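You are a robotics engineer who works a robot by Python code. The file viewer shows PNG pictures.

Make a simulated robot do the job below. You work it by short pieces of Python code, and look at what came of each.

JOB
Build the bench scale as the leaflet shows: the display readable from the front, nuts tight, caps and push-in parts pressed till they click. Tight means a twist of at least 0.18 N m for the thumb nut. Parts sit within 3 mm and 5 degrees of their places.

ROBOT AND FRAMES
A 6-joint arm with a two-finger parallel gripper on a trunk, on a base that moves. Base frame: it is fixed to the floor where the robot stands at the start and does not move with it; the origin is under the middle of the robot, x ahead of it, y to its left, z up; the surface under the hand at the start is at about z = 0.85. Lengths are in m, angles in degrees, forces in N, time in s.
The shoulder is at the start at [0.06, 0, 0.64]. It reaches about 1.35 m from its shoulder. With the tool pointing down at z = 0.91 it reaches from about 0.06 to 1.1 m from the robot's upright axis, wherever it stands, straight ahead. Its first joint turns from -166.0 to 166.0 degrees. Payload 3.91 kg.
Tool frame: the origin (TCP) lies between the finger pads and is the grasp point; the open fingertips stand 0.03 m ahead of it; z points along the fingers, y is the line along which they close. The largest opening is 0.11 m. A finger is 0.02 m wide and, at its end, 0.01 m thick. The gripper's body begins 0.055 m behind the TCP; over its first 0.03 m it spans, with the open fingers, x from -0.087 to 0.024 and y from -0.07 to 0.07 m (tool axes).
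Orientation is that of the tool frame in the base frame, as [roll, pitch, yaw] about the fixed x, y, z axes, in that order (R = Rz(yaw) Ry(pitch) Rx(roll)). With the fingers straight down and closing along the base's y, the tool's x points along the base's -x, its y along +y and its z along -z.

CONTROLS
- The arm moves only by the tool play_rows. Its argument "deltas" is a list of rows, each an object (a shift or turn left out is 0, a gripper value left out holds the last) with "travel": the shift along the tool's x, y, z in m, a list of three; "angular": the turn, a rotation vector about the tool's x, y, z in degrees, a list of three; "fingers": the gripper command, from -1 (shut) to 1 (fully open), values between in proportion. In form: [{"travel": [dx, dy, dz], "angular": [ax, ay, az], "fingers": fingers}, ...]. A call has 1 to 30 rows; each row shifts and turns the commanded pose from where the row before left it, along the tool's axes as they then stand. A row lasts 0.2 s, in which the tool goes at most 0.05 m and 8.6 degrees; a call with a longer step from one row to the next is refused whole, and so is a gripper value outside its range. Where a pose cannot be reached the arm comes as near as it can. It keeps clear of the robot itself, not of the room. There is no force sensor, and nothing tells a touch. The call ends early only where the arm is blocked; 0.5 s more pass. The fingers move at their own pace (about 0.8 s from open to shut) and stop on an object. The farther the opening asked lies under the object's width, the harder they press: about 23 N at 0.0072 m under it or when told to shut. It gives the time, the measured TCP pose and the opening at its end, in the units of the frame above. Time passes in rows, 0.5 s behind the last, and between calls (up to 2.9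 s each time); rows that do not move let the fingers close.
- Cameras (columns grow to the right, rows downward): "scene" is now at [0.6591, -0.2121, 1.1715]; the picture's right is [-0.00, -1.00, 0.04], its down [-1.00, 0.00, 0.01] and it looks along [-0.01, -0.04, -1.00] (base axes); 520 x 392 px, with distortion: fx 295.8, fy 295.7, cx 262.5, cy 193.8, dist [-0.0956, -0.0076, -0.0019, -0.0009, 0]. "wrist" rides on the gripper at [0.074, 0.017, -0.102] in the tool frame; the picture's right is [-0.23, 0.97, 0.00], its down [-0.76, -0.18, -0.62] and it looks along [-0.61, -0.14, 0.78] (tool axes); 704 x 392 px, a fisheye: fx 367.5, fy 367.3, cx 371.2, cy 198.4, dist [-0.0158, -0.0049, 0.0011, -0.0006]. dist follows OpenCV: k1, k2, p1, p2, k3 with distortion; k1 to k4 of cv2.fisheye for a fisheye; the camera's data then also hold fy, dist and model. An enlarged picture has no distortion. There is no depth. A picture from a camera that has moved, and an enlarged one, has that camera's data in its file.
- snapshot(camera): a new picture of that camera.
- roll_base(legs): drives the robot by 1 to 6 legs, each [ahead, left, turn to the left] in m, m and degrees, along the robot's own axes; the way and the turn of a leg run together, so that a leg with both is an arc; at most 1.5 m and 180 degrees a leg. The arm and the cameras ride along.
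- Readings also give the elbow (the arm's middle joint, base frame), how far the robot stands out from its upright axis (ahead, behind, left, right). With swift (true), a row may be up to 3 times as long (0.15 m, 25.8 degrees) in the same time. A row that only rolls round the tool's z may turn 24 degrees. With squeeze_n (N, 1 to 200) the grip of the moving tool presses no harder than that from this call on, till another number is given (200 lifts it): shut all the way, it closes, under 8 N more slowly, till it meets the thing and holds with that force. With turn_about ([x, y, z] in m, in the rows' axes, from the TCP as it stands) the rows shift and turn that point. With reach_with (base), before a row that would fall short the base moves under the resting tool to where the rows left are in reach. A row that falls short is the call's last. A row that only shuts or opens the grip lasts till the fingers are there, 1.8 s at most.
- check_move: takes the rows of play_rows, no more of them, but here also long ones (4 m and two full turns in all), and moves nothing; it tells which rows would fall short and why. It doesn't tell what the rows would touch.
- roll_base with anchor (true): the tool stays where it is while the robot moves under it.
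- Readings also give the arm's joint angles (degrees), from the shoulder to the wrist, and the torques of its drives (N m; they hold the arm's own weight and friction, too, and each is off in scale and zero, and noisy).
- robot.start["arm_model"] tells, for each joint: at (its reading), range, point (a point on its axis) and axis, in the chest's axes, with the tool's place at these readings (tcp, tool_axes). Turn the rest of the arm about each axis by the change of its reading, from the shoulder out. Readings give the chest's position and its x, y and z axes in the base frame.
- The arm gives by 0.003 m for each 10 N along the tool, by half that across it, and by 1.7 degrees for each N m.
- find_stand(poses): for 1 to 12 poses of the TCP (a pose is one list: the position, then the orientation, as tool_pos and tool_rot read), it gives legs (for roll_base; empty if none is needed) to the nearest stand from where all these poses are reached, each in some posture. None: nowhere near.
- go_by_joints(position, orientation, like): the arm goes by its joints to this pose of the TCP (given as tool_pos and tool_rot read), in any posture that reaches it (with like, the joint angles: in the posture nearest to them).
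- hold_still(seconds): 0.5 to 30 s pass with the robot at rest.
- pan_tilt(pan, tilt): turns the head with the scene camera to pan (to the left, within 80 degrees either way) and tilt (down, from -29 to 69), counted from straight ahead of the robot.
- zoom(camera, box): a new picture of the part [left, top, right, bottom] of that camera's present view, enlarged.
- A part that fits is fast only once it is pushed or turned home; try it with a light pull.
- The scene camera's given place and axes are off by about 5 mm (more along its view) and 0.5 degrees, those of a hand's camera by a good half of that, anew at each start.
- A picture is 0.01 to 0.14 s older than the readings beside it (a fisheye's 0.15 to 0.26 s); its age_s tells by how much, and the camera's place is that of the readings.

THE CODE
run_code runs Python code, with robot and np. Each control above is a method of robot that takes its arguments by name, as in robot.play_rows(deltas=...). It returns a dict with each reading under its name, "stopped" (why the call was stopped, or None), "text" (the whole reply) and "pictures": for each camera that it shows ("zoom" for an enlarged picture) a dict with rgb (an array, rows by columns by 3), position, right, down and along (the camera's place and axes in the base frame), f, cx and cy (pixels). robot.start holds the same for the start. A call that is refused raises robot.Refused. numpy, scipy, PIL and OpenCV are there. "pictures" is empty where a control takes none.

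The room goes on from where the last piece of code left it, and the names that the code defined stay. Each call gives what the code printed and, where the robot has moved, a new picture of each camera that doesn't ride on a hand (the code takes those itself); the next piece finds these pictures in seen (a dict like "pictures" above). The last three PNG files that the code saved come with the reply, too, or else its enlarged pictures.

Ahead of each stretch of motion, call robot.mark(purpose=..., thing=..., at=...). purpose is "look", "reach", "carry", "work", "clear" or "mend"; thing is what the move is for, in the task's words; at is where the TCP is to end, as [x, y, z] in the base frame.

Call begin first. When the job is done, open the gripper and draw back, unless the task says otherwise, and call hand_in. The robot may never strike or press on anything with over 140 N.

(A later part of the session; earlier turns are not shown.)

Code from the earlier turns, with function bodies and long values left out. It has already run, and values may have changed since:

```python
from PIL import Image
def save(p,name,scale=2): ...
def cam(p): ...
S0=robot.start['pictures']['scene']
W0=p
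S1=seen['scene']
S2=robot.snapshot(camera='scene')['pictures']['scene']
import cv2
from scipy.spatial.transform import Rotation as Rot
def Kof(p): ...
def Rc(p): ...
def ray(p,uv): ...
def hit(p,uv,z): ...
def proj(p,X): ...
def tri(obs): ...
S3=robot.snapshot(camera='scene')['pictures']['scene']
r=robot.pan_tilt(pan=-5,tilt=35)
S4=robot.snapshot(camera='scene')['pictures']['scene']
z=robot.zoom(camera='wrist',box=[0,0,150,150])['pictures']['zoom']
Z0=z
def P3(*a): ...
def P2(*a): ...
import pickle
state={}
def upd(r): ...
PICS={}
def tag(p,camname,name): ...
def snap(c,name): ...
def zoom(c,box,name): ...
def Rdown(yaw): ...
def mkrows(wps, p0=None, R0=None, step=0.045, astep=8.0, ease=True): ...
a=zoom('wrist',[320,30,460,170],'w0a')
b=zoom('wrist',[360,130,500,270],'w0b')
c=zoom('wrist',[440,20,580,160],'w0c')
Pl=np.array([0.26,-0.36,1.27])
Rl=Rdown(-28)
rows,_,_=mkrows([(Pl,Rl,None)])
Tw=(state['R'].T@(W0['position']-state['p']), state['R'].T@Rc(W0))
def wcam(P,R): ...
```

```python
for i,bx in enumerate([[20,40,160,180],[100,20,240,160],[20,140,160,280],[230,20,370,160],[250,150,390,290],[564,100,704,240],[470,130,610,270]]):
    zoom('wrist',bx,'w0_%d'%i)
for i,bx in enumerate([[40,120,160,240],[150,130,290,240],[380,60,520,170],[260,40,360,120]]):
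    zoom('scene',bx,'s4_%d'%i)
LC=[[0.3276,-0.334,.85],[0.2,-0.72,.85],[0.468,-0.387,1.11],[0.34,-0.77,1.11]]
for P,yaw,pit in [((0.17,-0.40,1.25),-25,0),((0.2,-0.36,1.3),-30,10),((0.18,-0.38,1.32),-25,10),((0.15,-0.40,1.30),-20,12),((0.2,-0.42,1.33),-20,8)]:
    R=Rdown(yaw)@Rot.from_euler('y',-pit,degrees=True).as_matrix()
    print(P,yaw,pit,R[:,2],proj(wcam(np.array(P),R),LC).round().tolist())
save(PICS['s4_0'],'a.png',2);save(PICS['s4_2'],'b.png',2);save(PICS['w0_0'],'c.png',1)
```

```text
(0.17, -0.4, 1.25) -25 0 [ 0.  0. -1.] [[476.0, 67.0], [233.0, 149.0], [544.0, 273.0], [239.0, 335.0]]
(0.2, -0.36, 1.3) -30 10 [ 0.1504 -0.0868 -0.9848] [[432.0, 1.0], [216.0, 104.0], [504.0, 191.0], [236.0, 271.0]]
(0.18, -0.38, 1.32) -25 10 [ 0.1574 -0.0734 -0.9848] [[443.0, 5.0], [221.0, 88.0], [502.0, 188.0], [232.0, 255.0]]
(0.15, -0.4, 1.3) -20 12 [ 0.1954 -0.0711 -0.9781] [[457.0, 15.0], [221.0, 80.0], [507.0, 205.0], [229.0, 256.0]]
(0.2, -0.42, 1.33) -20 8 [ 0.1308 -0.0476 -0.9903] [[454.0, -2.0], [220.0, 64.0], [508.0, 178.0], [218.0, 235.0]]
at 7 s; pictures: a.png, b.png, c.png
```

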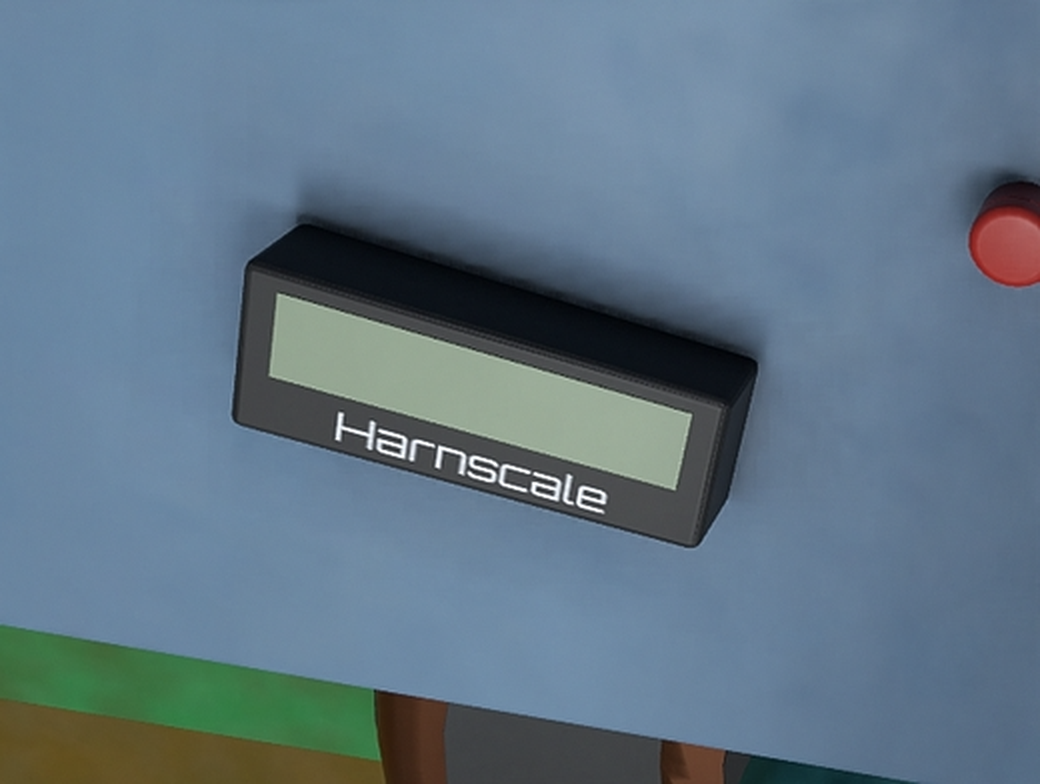

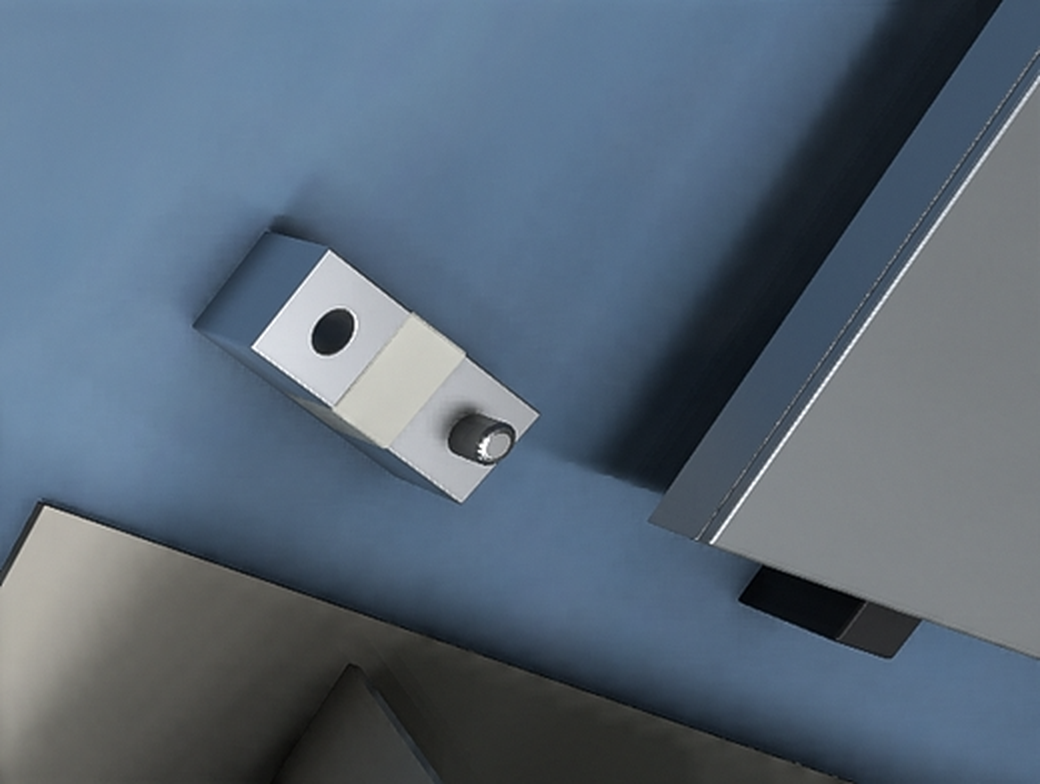

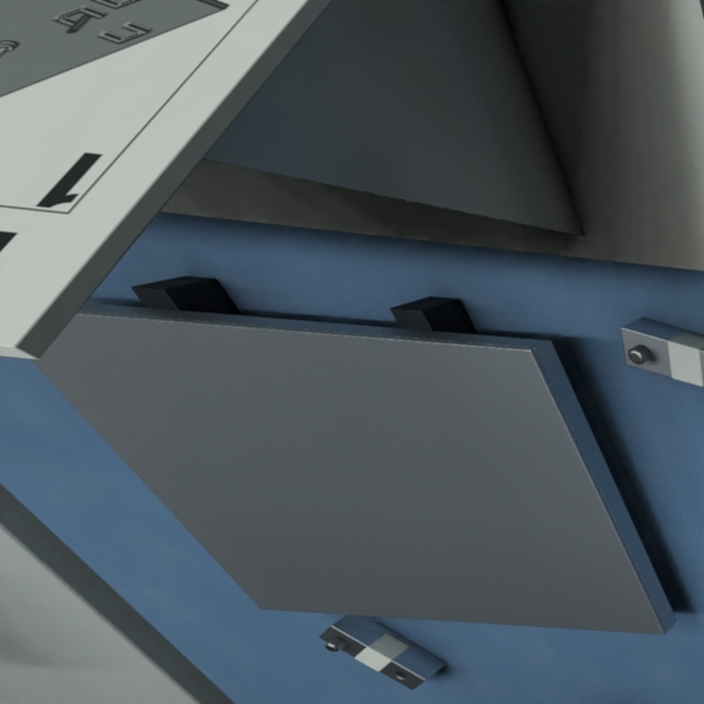

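```python
def play(rows,**kw):
    r=robot.play_rows(deltas=rows,**kw); upd(r)
    if r.get('stopped'): print('STOPPED',r['stopped'])
    return r
def show(r=None):
    e=Rot.from_matrix(Rdown(0).T@state['R']).as_rotvec(degrees=True)
    print('t',state['t'],'p',state['p'],'rpy',Rot.from_matrix(state['R']).as_euler('xyz',degrees=True).round(1),'w',state['w'],'q',state['q'],'tq',state['tq'])
Pl=np.array([0.18,-0.38,1.32]); Rl=Rdown(-32)@Rot.from_euler('y',-7,degrees=True).as_matrix()
print(proj(wcam(Pl,Rl),LC).round().tolist())
rows,_,_=mkrows([(Pl,Rl,None)])
print(robot.check_move(deltas=rows)['text'])
robot.mark(purpose='look',thing='leaflet',at=Pl.tolist())
r=play(rows); print(r['text'])
W1=snap('wrist','W1'); S5=snap('scene','S5'); print(cam(S5))
save(W1,'w.png',2)
```

```text
[[452.0, 12.0], [243.0, 113.0], [529.0, 189.0], [265.0, 276.0]]
every row is in reach
time: 10.0
tool_pos: [0.1808, -0.3794, 1.3216]
tool_rot: [-179.9, 7.2, 148.0]
grip_width: 0.1098
joint angles: [75.1, -12.6, 0.0, 74.7, 5.2, 112.6, -40.9]
joint torques: [1.19, -6.62, -0.07, -17.45, 0.13, -0.12, -0.09]
elbow: [0.0355, 0.0827, 1.2288]
joints allow a turn about the tool's z of: [180.0, -100.0]
robot x, y, heading: [-0.0023, 0.0012, -0.1]
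stands out: [0.305, 0.305, 0.305, 0.462]
chest position: [0.0612, -0.0004, 0.6404]
chest axes: [[1.0, 0.0, -0.0011], [0.0, 1.0, 0.0007], [0.0011, -0.0007, 1.0]]
head pan, tilt: [-5.0, 29.8]
{'position': [0.2222, -0.4155, 1.3653], 'right': [-0.5368, -0.839, 0.0884], 'down': [-0.7585, 0.5259, 0.3848], 'along': [-0.3694, 0.1395, -0.9188], 'f': 295.8, 'cx': 262.5, 'cy': 193.8, 'fy': 295.7, 'dist': [-0.0956, -0.0076, -0.0019, -0.0009, 0.0], 'model': 'radial', 'age_s': 0.029, 'cam': 'scene', 'tp': [0.1808, -0.3794, 1.3216], 'tR': [[-0.8414, 0.5301, 0.1054], [0.5257, 0.8479, -0.0679], [-0.1253, -0.0017, -0.9921]], 'head': [-5.0, 29.8], 'name': 'S5', 'w': 0.1098, 't': 10.0}
at 10 s; pictures: scene, w.png
```

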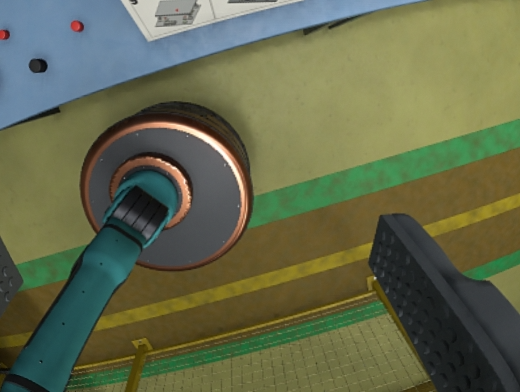

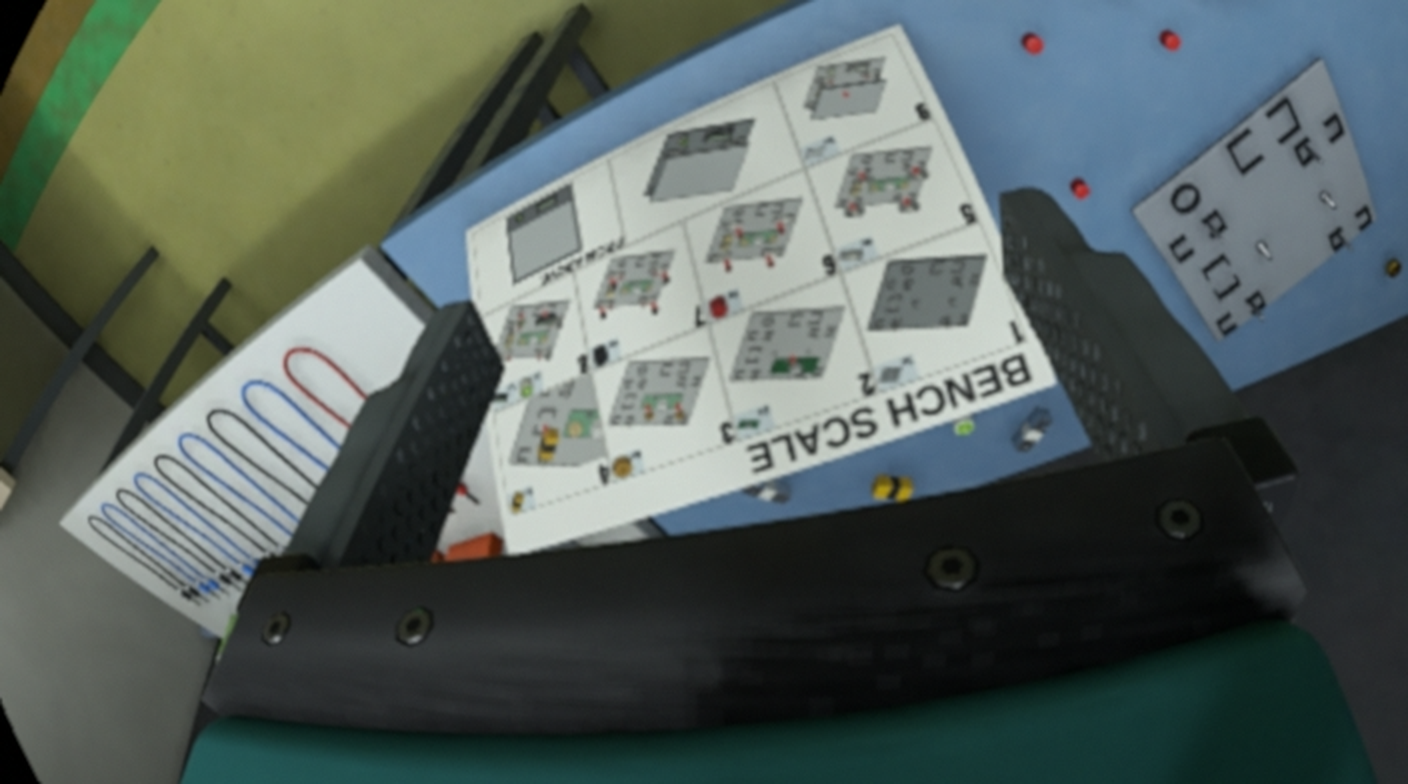

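```python
tiles=[]
for x0 in range(225,480,55):
    for y0 in range(5,240,55):
        tiles.append(zoom('wrist',[x0,y0,x0+80,y0+80],'L_%d_%d'%(x0,y0)))
print(tiles[0]['f'],tiles[0]['rgb'].shape)
# homography from leaflet plane to rays
cs=np.array([P2(1057,385),P2(509,553),P2(466,232),P2(899,24)])  # TL,TR,BR,BL
v=ray(W1,cs)@Rc(W1); n=v[:,:2]/v[:,2:]
Wd,Hd=3200,2300
H=cv2.getPerspectiveTransform(np.float32([[0,0],[Wd,0],[Wd,Hd],[0,Hd]]),np.float32(n))
acc=np.zeros((Hd,Wd,3));wt=np.zeros((Hd,Wd))
for t in tiles:
    M=Kof(t)@Rc(t).T@Rc(W1)@H
    h,w=t['rgb'].shape[:2]
    ww=np.outer(np.hanning(h),np.hanning(w)).astype(np.float32)**2
    im=cv2.warpPerspective(t['rgb'],M,(Wd,Hd),flags=cv2.INTER_CUBIC|cv2.WARP_INVERSE_MAP)
    w2=cv2.warpPerspective(ww,M,(Wd,Hd),flags=cv2.INTER_LINEAR|cv2.WARP_INVERSE_MAP)
    acc+=im*w2[...,None];wt+=w2
LEAF=(acc/np.maximum(wt,1e-9)[...,None]).clip(0,255).astype(np.uint8)
Image.fromarray(LEAF).save('leaf_full.png')
Image.fromarray(LEAF).resize((1600,1150),Image.LANCZOS).save('a.png')
```

```text
2327.5 (704, 704, 3)
at 10 s; pictures: a.png
```

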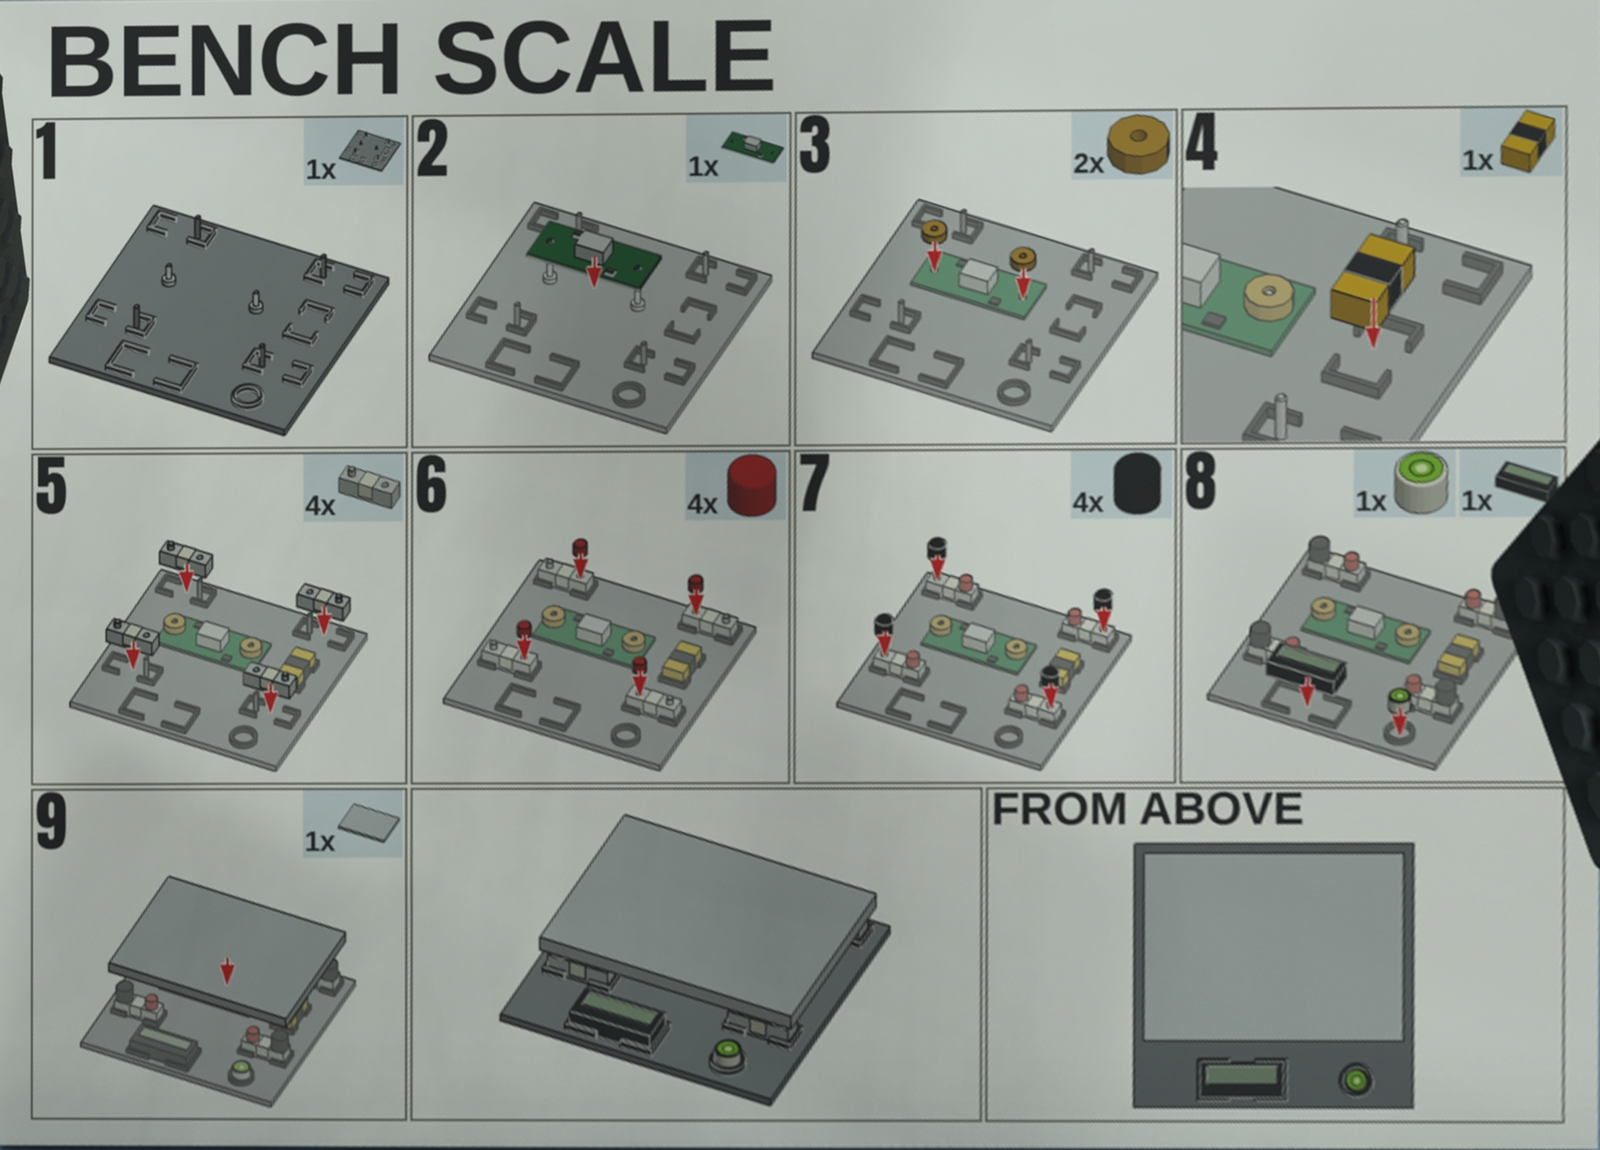

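```python
L=Image.fromarray(LEAF)
L.crop((820,220,2360,900)).save('a.png')
L.crop((2340,200,3160,900)).resize((1230,1050),Image.LANCZOS).save('b.png')
L.crop((820,1560,3160,2260)).resize((1755,525),Image.LANCZOS).save('c.png')
# keep more still pictures of the bench from here
for i,bx in enumerate([[555,20,704,180],[500,0,610,110],[420,190,540,270]]):
    zoom('wrist',bx,'w1_%d'%i)
```

```text
at 10 s; pictures: a.png, b.png, c.png
```

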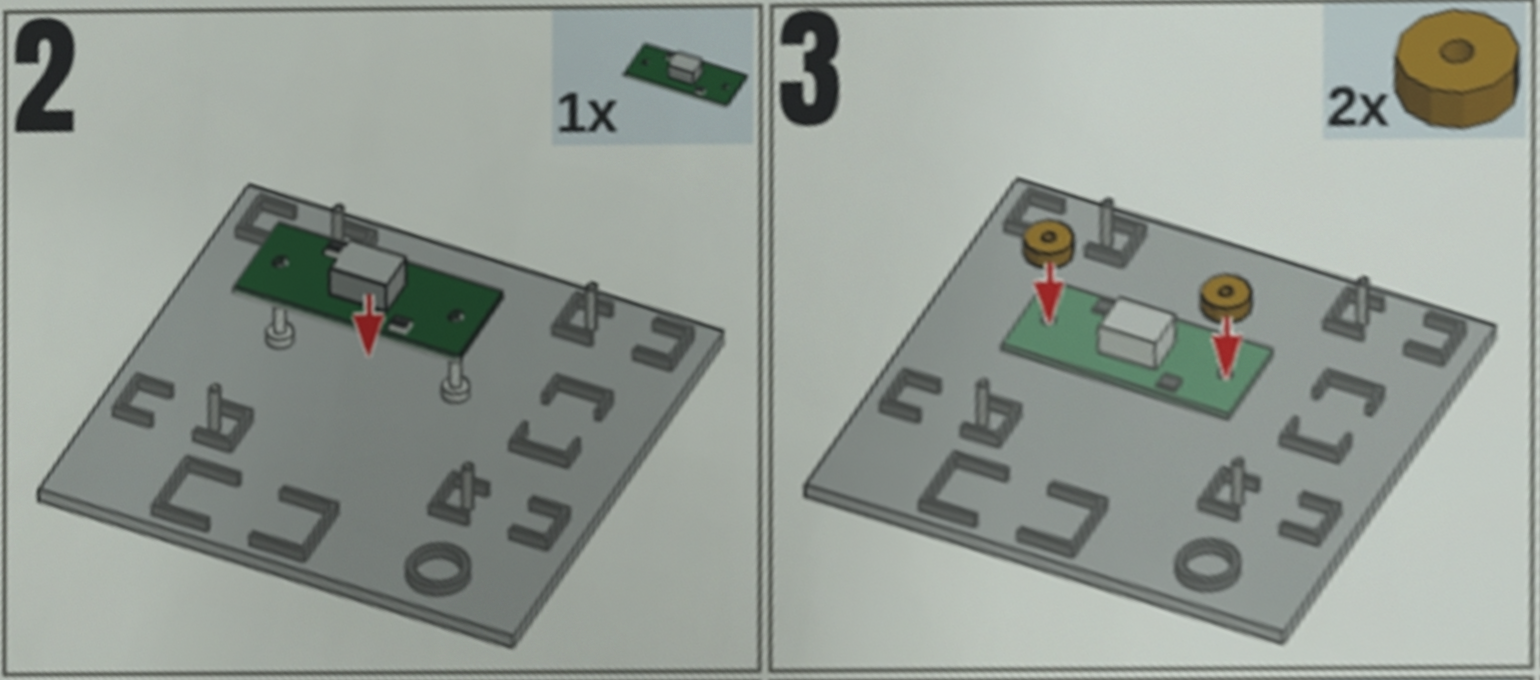

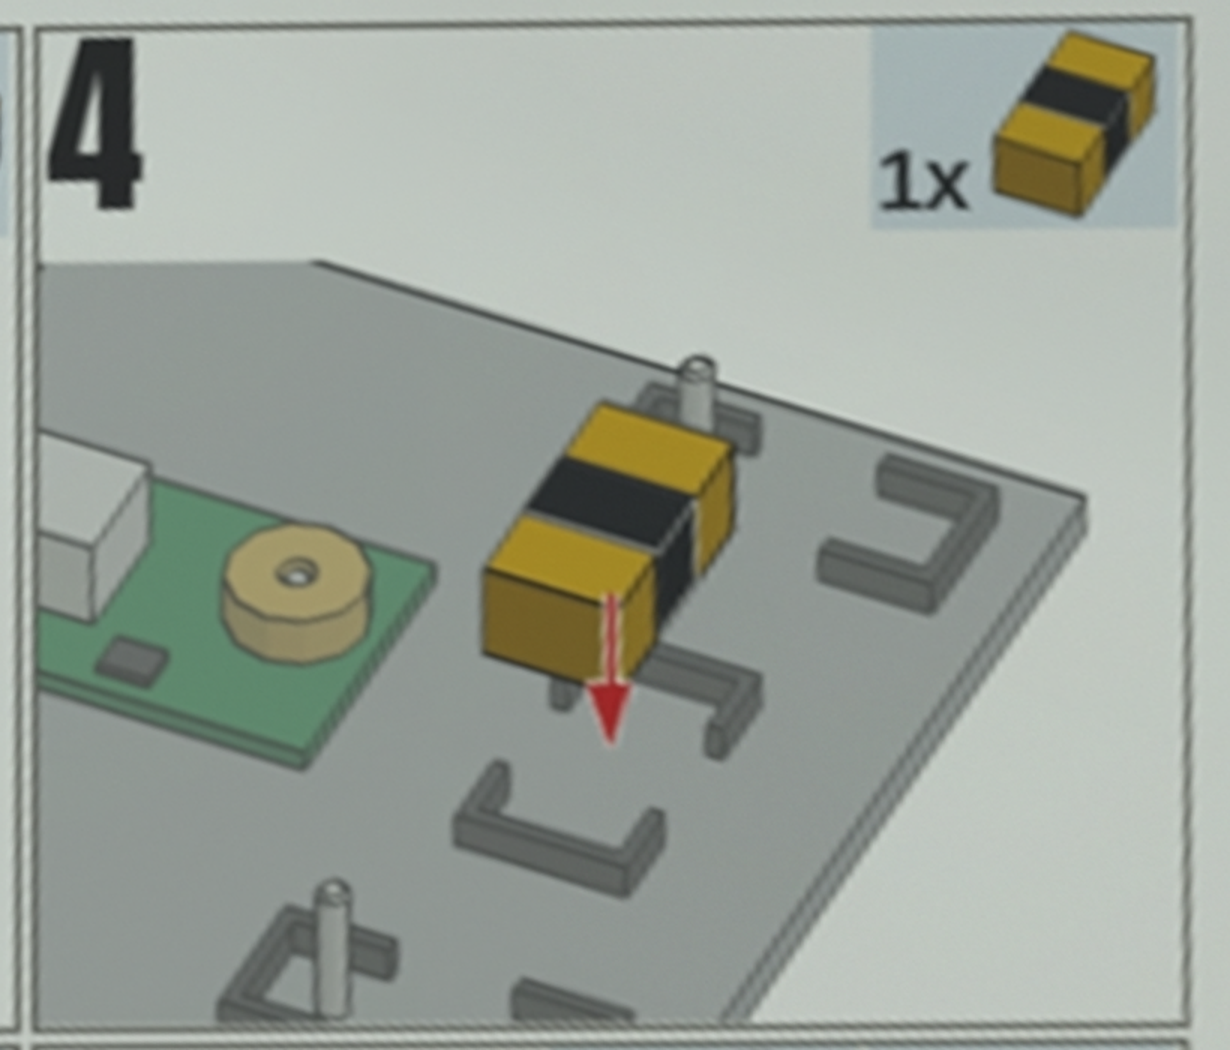

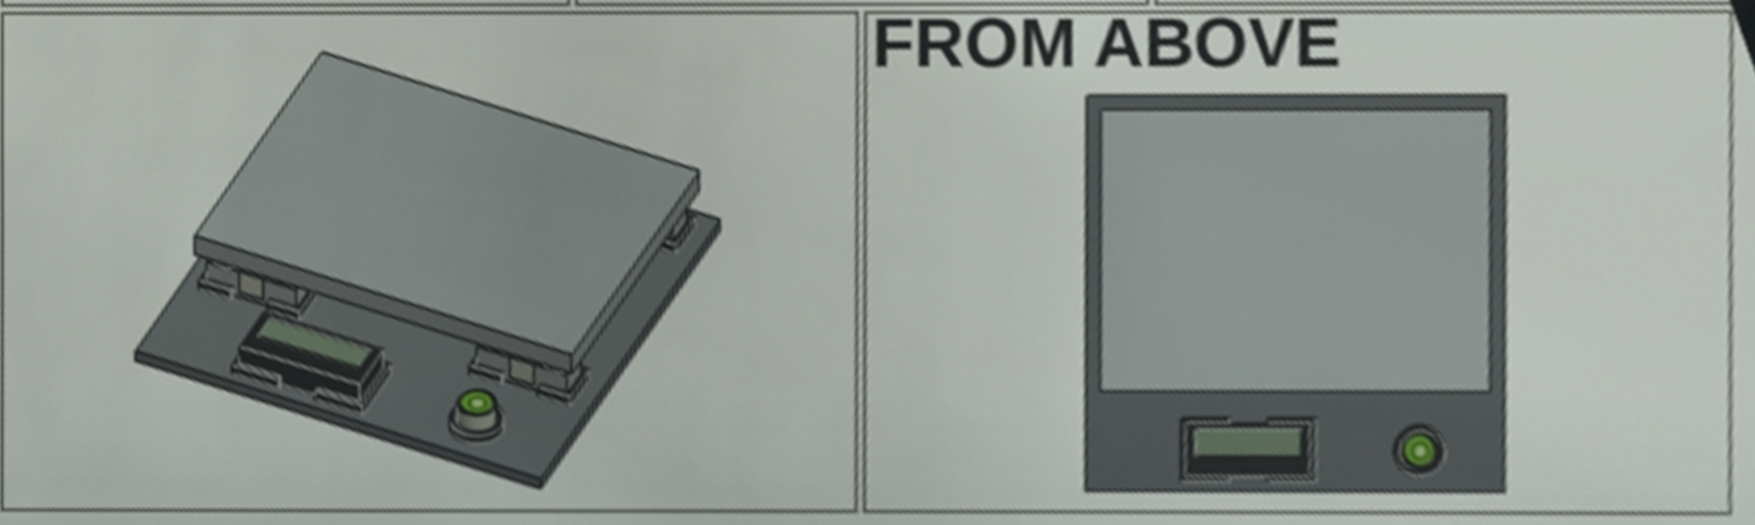

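```python
L.crop((40,890,1600,1580)).save('a.png')
L.crop((1580,890,3160,1580)).save('b.png')
save(PICS['w1_0'],'c.png',1.5)
pickle.dump(PICS,open('pics.pkl','wb'))
```

```text
at 10 s; pictures: a.png, b.png, c.png
```

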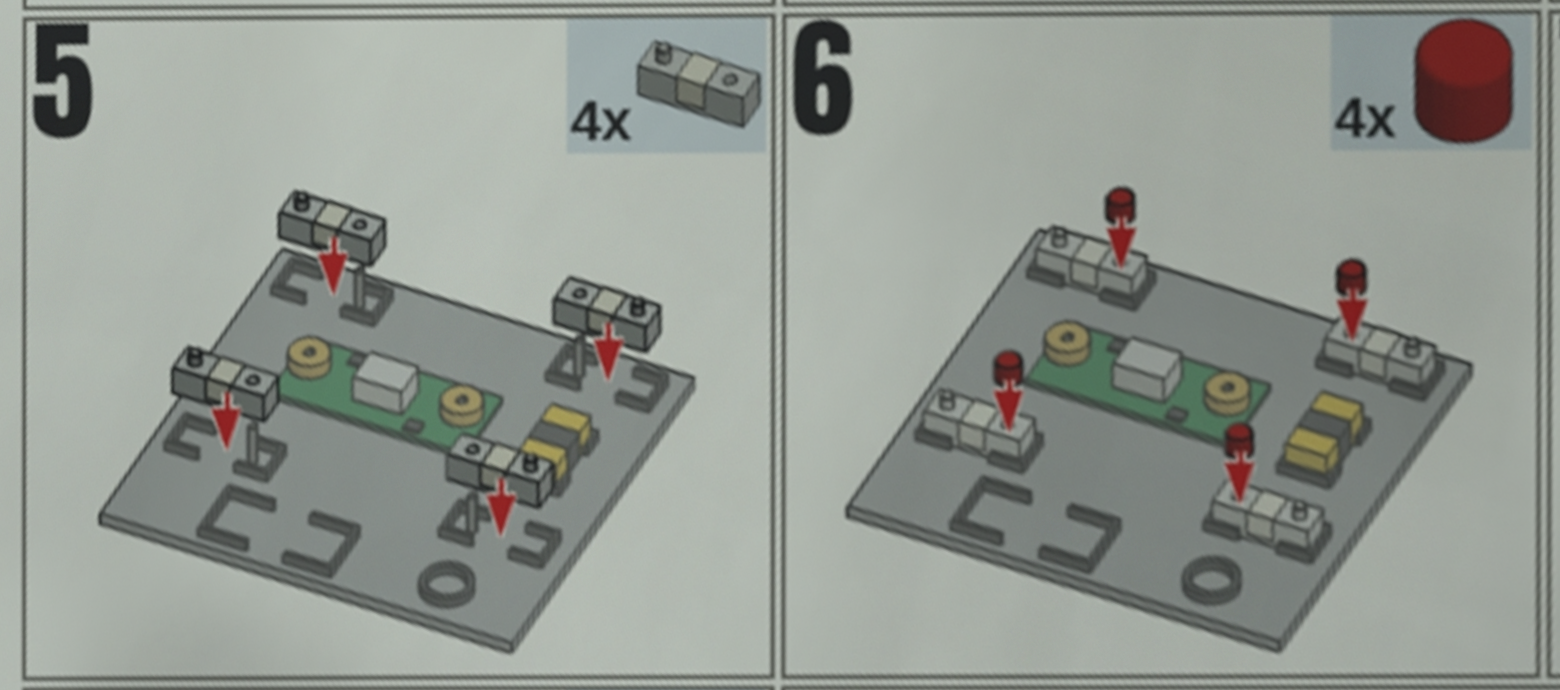

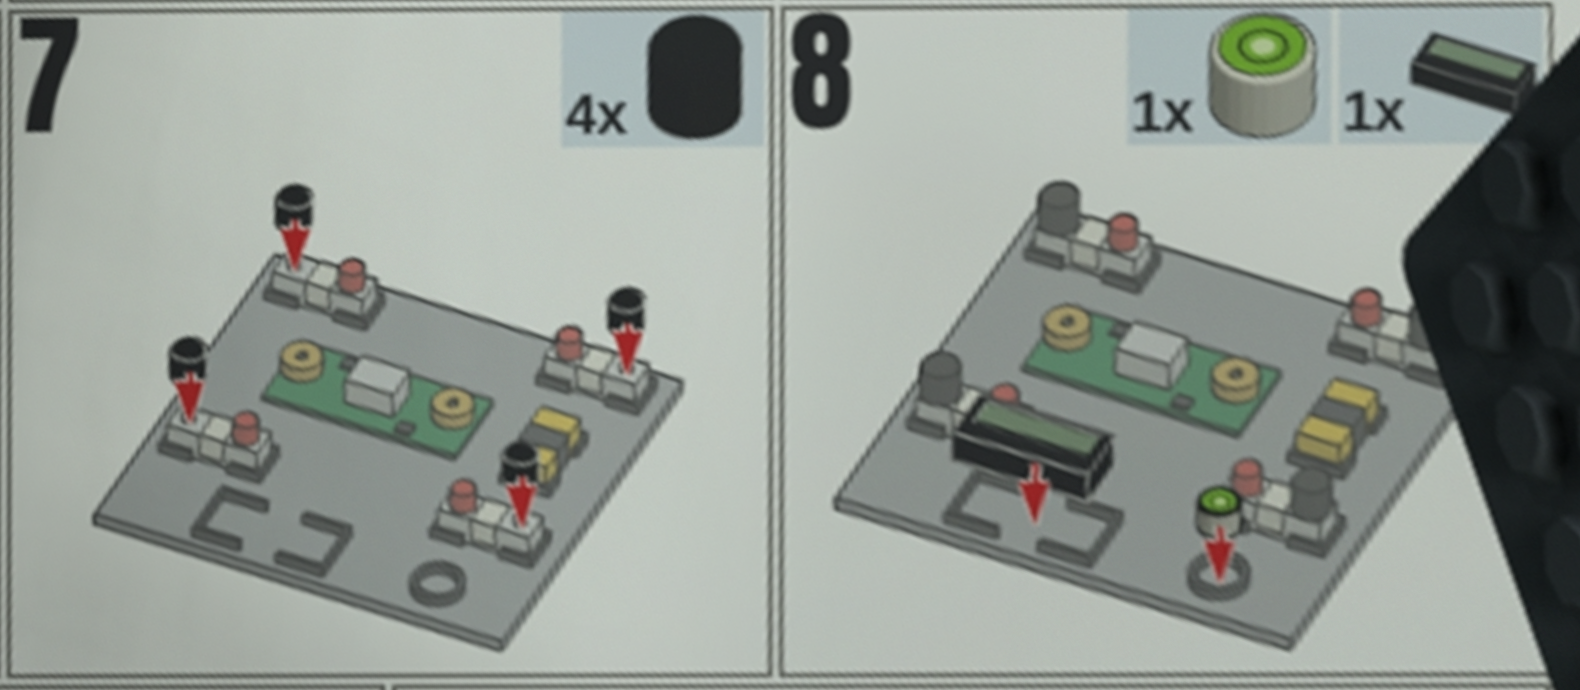

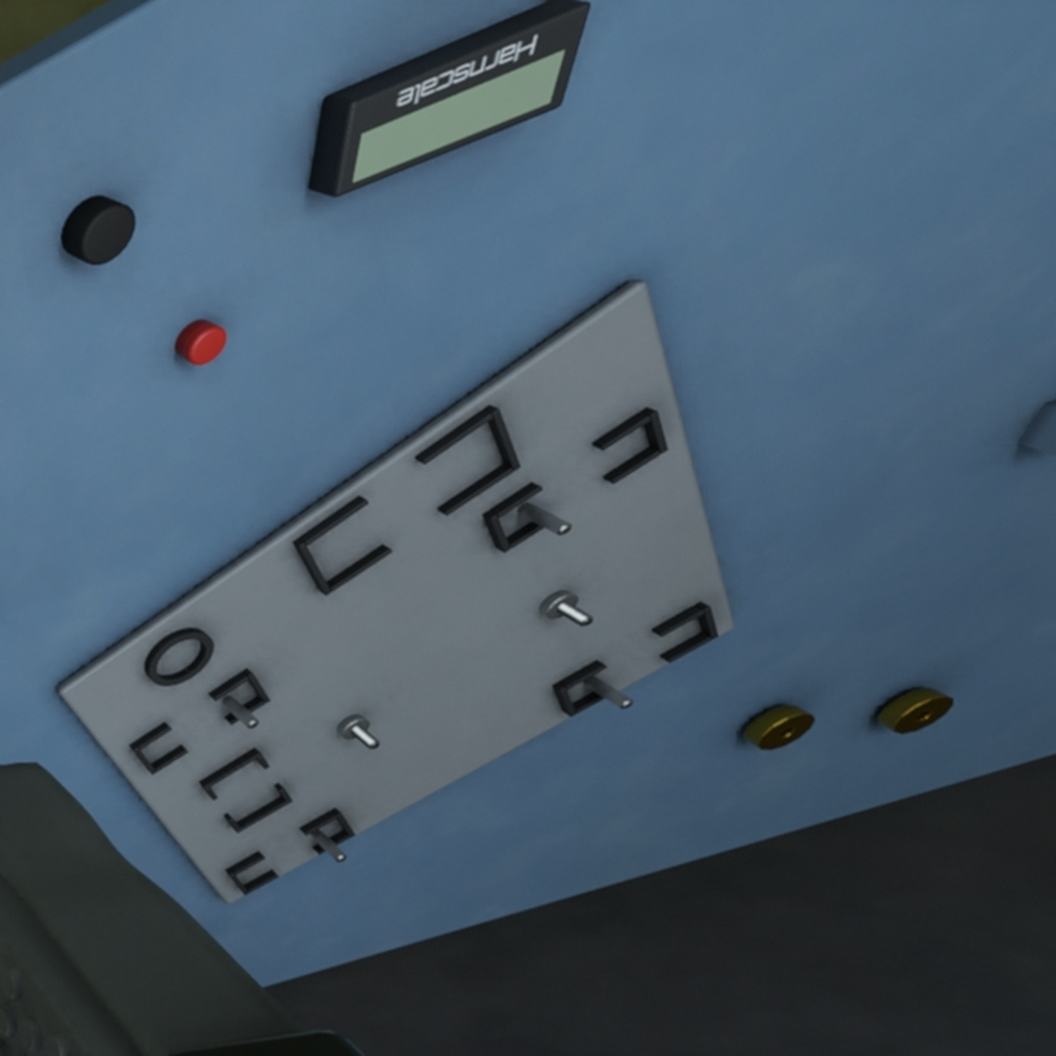

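```python
def H_(p,u,v,z): return hit(p,P3(u,v),z)
for n,a in {
 'board h1':(S2,575,802,.853),'board h2':(S2,697,873,.853),'block':(S2,608,842,.868),
 'board c1':(S2,569,751,.853),'c2':(S2,727,833,.853),'c3':(S2,710,926,.853),'c4':(S2,558,832,.853),
 'cellL stud':(S2,646,222,.87),'cellL hole':(S2,698,240,.87),'blackL':(S2,556,559,.86),
 'nut1':(S3,181,403,.862),'nut2':(S3,100,333,.862),'blackFar':(S3,876,530,.872),'blackMid':(S0,1133,234,.872),'blackNear':(S4,592,652,.872),
 'red1':(S0,977,839,.865),'red2':(S0,565,1051,.865),'red3':(S4,811,621,.865),'red4':(S0,1471,483,.865),
 'cellA hole':(S0,1336,867,.87),'cellA stud':(S0,1410,913,.875),'cellB hole':(S0,1453,162,.87),'cellB stud':(S0,1503,134,.875),
 'cellC hole':(S1,983,262,.87),'cellC stud':(S1,995,325,.872),'level':(S1,700,94,.87),'batt1':(S1,878,22,.868),'batt2':(S1,898,112,.868),
 'plat1':(S1,733,237,.90),'plat2':(S1,1004,386,.90),'plat3':(S1,947,653,.90),'plat4':(S1,655,625,.90),
 'disp':(S4,275,540,.868),
 'pinFR':(S0,694,460,.89),'pinFL':(S0,252,494,.89),'pinBL':(S0,240,55,.89),'pinBR':(S0,662,10,.89),'studR':(S0,549,241,.88),'studL':(S0,256,268,.88)}.items():
    print(n,H_(*a))
g=PICS
print(tri([(g['w0b'],np.array([212,121])),(g['w1_0'],np.array([253,723])/1.5)]))
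print(tri([(g['w0b'],np.array([442,312])),(g['w1_0'],np.array([374,744])/1.5)]))
print(tri([(g['w0b'],np.array([338,555])),(g['w1_0'],np.array([341,856])/1.5)]))
print(tri([(g['w0a'],np.array([314,391])),(g['w1_0'],np.array([181,658])/1.5)]))
print(tri([(S1,P3(655,625)),(g['w0_0'],np.array([533,351]))]),tri([(S1,P3(733,237)),(g['w0_0'],np.array([663,633]))]),tri([(S1,P3(1004,386)),(g['w0_0'],np.array([260,608]))]))
```

```text
board h1 [0.5259 0.2801 0.853 ]
board h2 [0.5037 0.1777 0.853 ]
block [0.5137 0.2322 0.868 ]
board c1 [0.5565 0.2853 0.853 ]
c2 [0.5295 0.1559 0.853 ]
c3 [0.4767 0.1684 0.853 ]
c4 [0.5041 0.2974 0.853 ]
cellL stud [0.8527 0.1986 0.87  ]
cellL hole [0.8332 0.1599 0.87  ]
blackL [0.6734 0.2876 0.86  ]
nut1 [0.9608 0.0437 0.862 ]
nut2 [1.004  0.1035 0.862 ]
blackFar [ 0.9007 -0.2798  0.872 ]
blackMid [ 0.7773 -0.3459  0.872 ]
blackNear [ 0.4091 -0.1625  0.872 ]
red1 [ 0.5633 -0.2917  0.865 ]
red2 [ 0.4865 -0.1445  0.865 ]
red3 [ 0.4147 -0.2518  0.865 ]
red4 [ 0.6923 -0.4877  0.865 ]
cellA hole [ 0.5483 -0.4286  0.87  ]
cellA stud [ 0.5296 -0.4587  0.875 ]
cellB hole [ 0.817  -0.4826  0.87  ]
cellB stud [ 0.8299 -0.5052  0.875 ]
cellC hole [ 0.6866 -0.7739  0.87  ]
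cellC stud [ 0.6482 -0.788   0.872 ]
level [ 0.7438 -0.5463  0.87  ]
batt1 [ 0.8034 -0.6699  0.868 ]
batt2 [ 0.7608 -0.6879  0.868 ]
plat1 [ 0.6796 -0.5383  0.9   ]
plat2 [ 0.6112 -0.7573  0.9   ]
plat3 [ 0.4506 -0.71    0.9   ]
plat4 [ 0.5186 -0.4909  0.9   ]
disp [ 0.4631 -0.0479  0.868 ]
pinFR [ 0.6938 -0.1937  0.89  ]
pinFL [ 0.6834 -0.0511  0.89  ]
pinBL [ 0.8315 -0.0399  0.89  ]
pinBR [ 0.8422 -0.1823  0.89  ]
studR [ 0.7676 -0.145   0.88  ]
studL [ 0.7604 -0.0451  0.88  ]
(array([ 0.6888, -0.2032,  0.8906]), [array([ 3.6, -3.5]), array([-0.8,  1.3])])
(array([ 0.7593, -0.1565,  0.8875]), [array([ 3.1, -2.7]), array([-0.8,  1.1])])
(array([ 0.8329, -0.1933,  0.8936]), [array([ 2.4, -3.7]), array([-0.4,  1.3])])
(array([ 0.6342, -0.2144,  0.871 ]), [array([ 1.8, -1.6]), array([-0.4,  0.6])])
(array([ 0.5082, -0.511 ,  0.8806]), [array([3.6, 0.9]), array([13. , -0.7])]) (array([ 0.6811, -0.5656,  0.8791]), [array([4.8, 1.8]), array([12.4, -2.7])]) (array([ 0.6068, -0.8263,  0.8657]), [array([3.4, 0.6]), array([14.9, -5.1])])
at 10 s; pictures: none, as the robot has not moved
```

```python
def fcmd(w): return float(np.clip(w/0.11*2-1,-1,1))
robot.mark(purpose='reach',thing='circuit board',at=[0.513,0.222,0.885])
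r=upd(robot.pan_tilt(pan=0,tilt=27)); print(r['text'][-60:])
P=np.array([0.513,0.222,0.96]); R=Rdown(-12.2)
rows,_,_=mkrows([((0.40,0.0,1.13),Rdown(-20),fcmd(0.06)),(P,R,fcmd(0.06))])
print(len(rows),robot.check_move(deltas=rows)['text'])
r=play(rows); show()
def both(n):
    return snap('wrist',n+'w'),snap('scene',n+'s')
w,s=both('b0')
save(w,'w.png',2);save(s,'s.png',2)
for p_ in [S4 if 'tp' in S4 else PICS['S4'],S5,s]:
    print(p_['tR'].T@(p_['position']-p_['tp']), (p_['tR'].T@Rc(p_)).T.ravel())
```

```text
0.0007], [0.0011, -0.0007, 1.0]]
head pan, tilt: [0.0, 27.0]
18 every row is in reach
t 16.0 p [0.5118 0.2221 0.9607] rpy [-180.    -0.2  167.8] w 0.0595 q [-26.2, -8.7, 0.0, 110.3, 0.1, 78.3, 38.4] tq [0.9, -14.29, 0.01, -20.68, -0.11, -0.18, -0.08]
[-0.0599 -0.0088 -0.0365] [ 0.0002 -0.9962 -0.0876  0.8676  0.0437 -0.4953  0.4972 -0.0759  0.8643]
[-0.0593 -0.0087 -0.0365] [-0.0005 -0.9962 -0.0873  0.8664  0.0432 -0.4974  0.4993 -0.0759  0.8631]
[-0.0651 -0.0003 -0.0358] [ 0.0017 -1.      0.0015  0.8919  0.0009 -0.4523  0.4523  0.0021  0.8919]
at 16 s; pictures: scene, w.png, s.png
```

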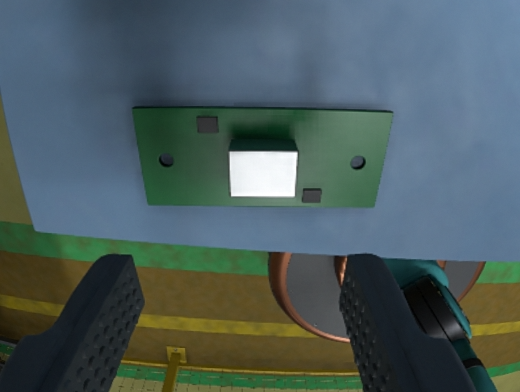

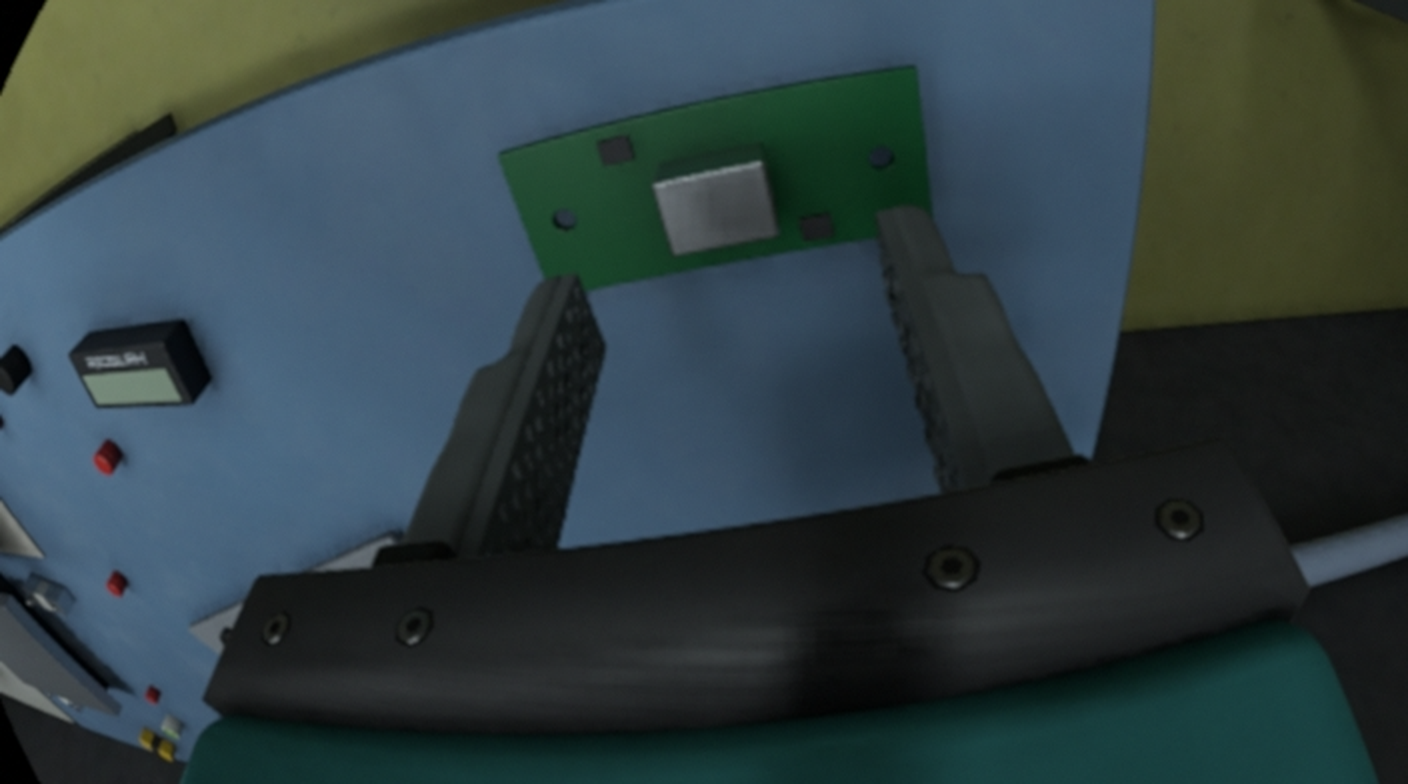

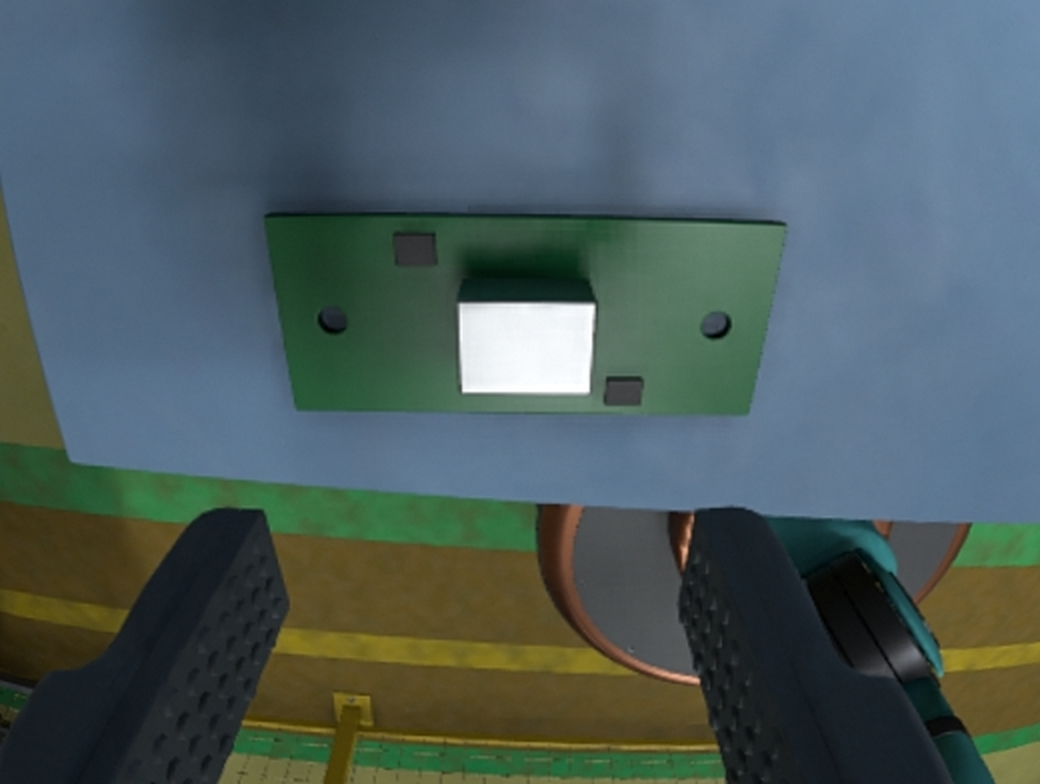

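```python
a=zoom('scene',[80,230,200,320],'b0s_fl'); b=zoom('scene',[310,230,430,320],'b0s_fr')
c=zoom('wrist',[240,120,330,210],'b0w_fl'); d=zoom('wrist',[410,85,500,175],'b0w_fr')
e=zoom('scene',[120,60,400,260],'b0s_z'); f=zoom('wrist',[240,0,480,200],'b0w_z')
def grid(p,name=None,scale=1,step=50):
    im=cv2.resize(p['rgb'],None,fx=scale,fy=scale,interpolation=cv2.INTER_CUBIC).copy()
    return im
def hcat(ims):
    h=max(i.shape[0] for i in ims)
    return np.concatenate([np.pad(i,((0,h-i.shape[0]),(0,0),(0,0))) for i in ims],1)
def gam(im,g=0.6): return (255*(im/255.)**g).astype(np.uint8)
Image.fromarray(gam(hcat([grid(a,scale=1.5),grid(b,scale=1.5)]))).save('a.png')
Image.fromarray(gam(hcat([c['rgb'],d['rgb']]))).save('b.png')
print(a['rgb'].shape,e['rgb'].shape,f['rgb'].shape)
print(cam(a));print(cam(c))
```

```text
(392, 520, 3) (392, 520, 3) (704, 704, 3)
{'position': [0.5755, 0.208, 0.9963], 'right': [-0.213, -0.977, -0.0015], 'down': [-0.87, 0.189, 0.4554], 'along': [-0.4446, 0.0983, -0.8903], 'f': 1164.1, 'cx': 767.5, 'cy': -142.9, 'age_s': 0.043, 'cam': 'scene', 'tp': [0.5118, 0.2221, 0.9607], 'tR': [[-0.9774, 0.2113, -0.0034], [0.2113, 0.9774, 0.0007], [0.0035, -0.0, -1.0]], 'head': [0.0, 27.0], 'name': 'b0s_fl', 'w': 0.0595, 't': 16.0}
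{'position': [0.4429, 0.2536, 1.0627], 'right': [0.4278, 0.9039, -0.0], 'down': [0.7076, -0.3349, 0.6223], 'along': [0.5624, -0.2662, -0.7828], 'f': 2626.2, 'cx': 999.0, 'cy': 607.1, 'age_s': 0.211, 'cam': 'wrist', 'tp': [0.5118, 0.2221, 0.9607], 'tR': [[-0.9774, 0.2113, -0.0034], [0.2113, 0.9774, 0.0007], [0.0035, -0.0, -1.0]], 'head': [0.0, 27.0], 'name': 'b0w_fl', 'w': 0.0595, 't': 16.0}
at 16 s; pictures: a.png, b.png
```

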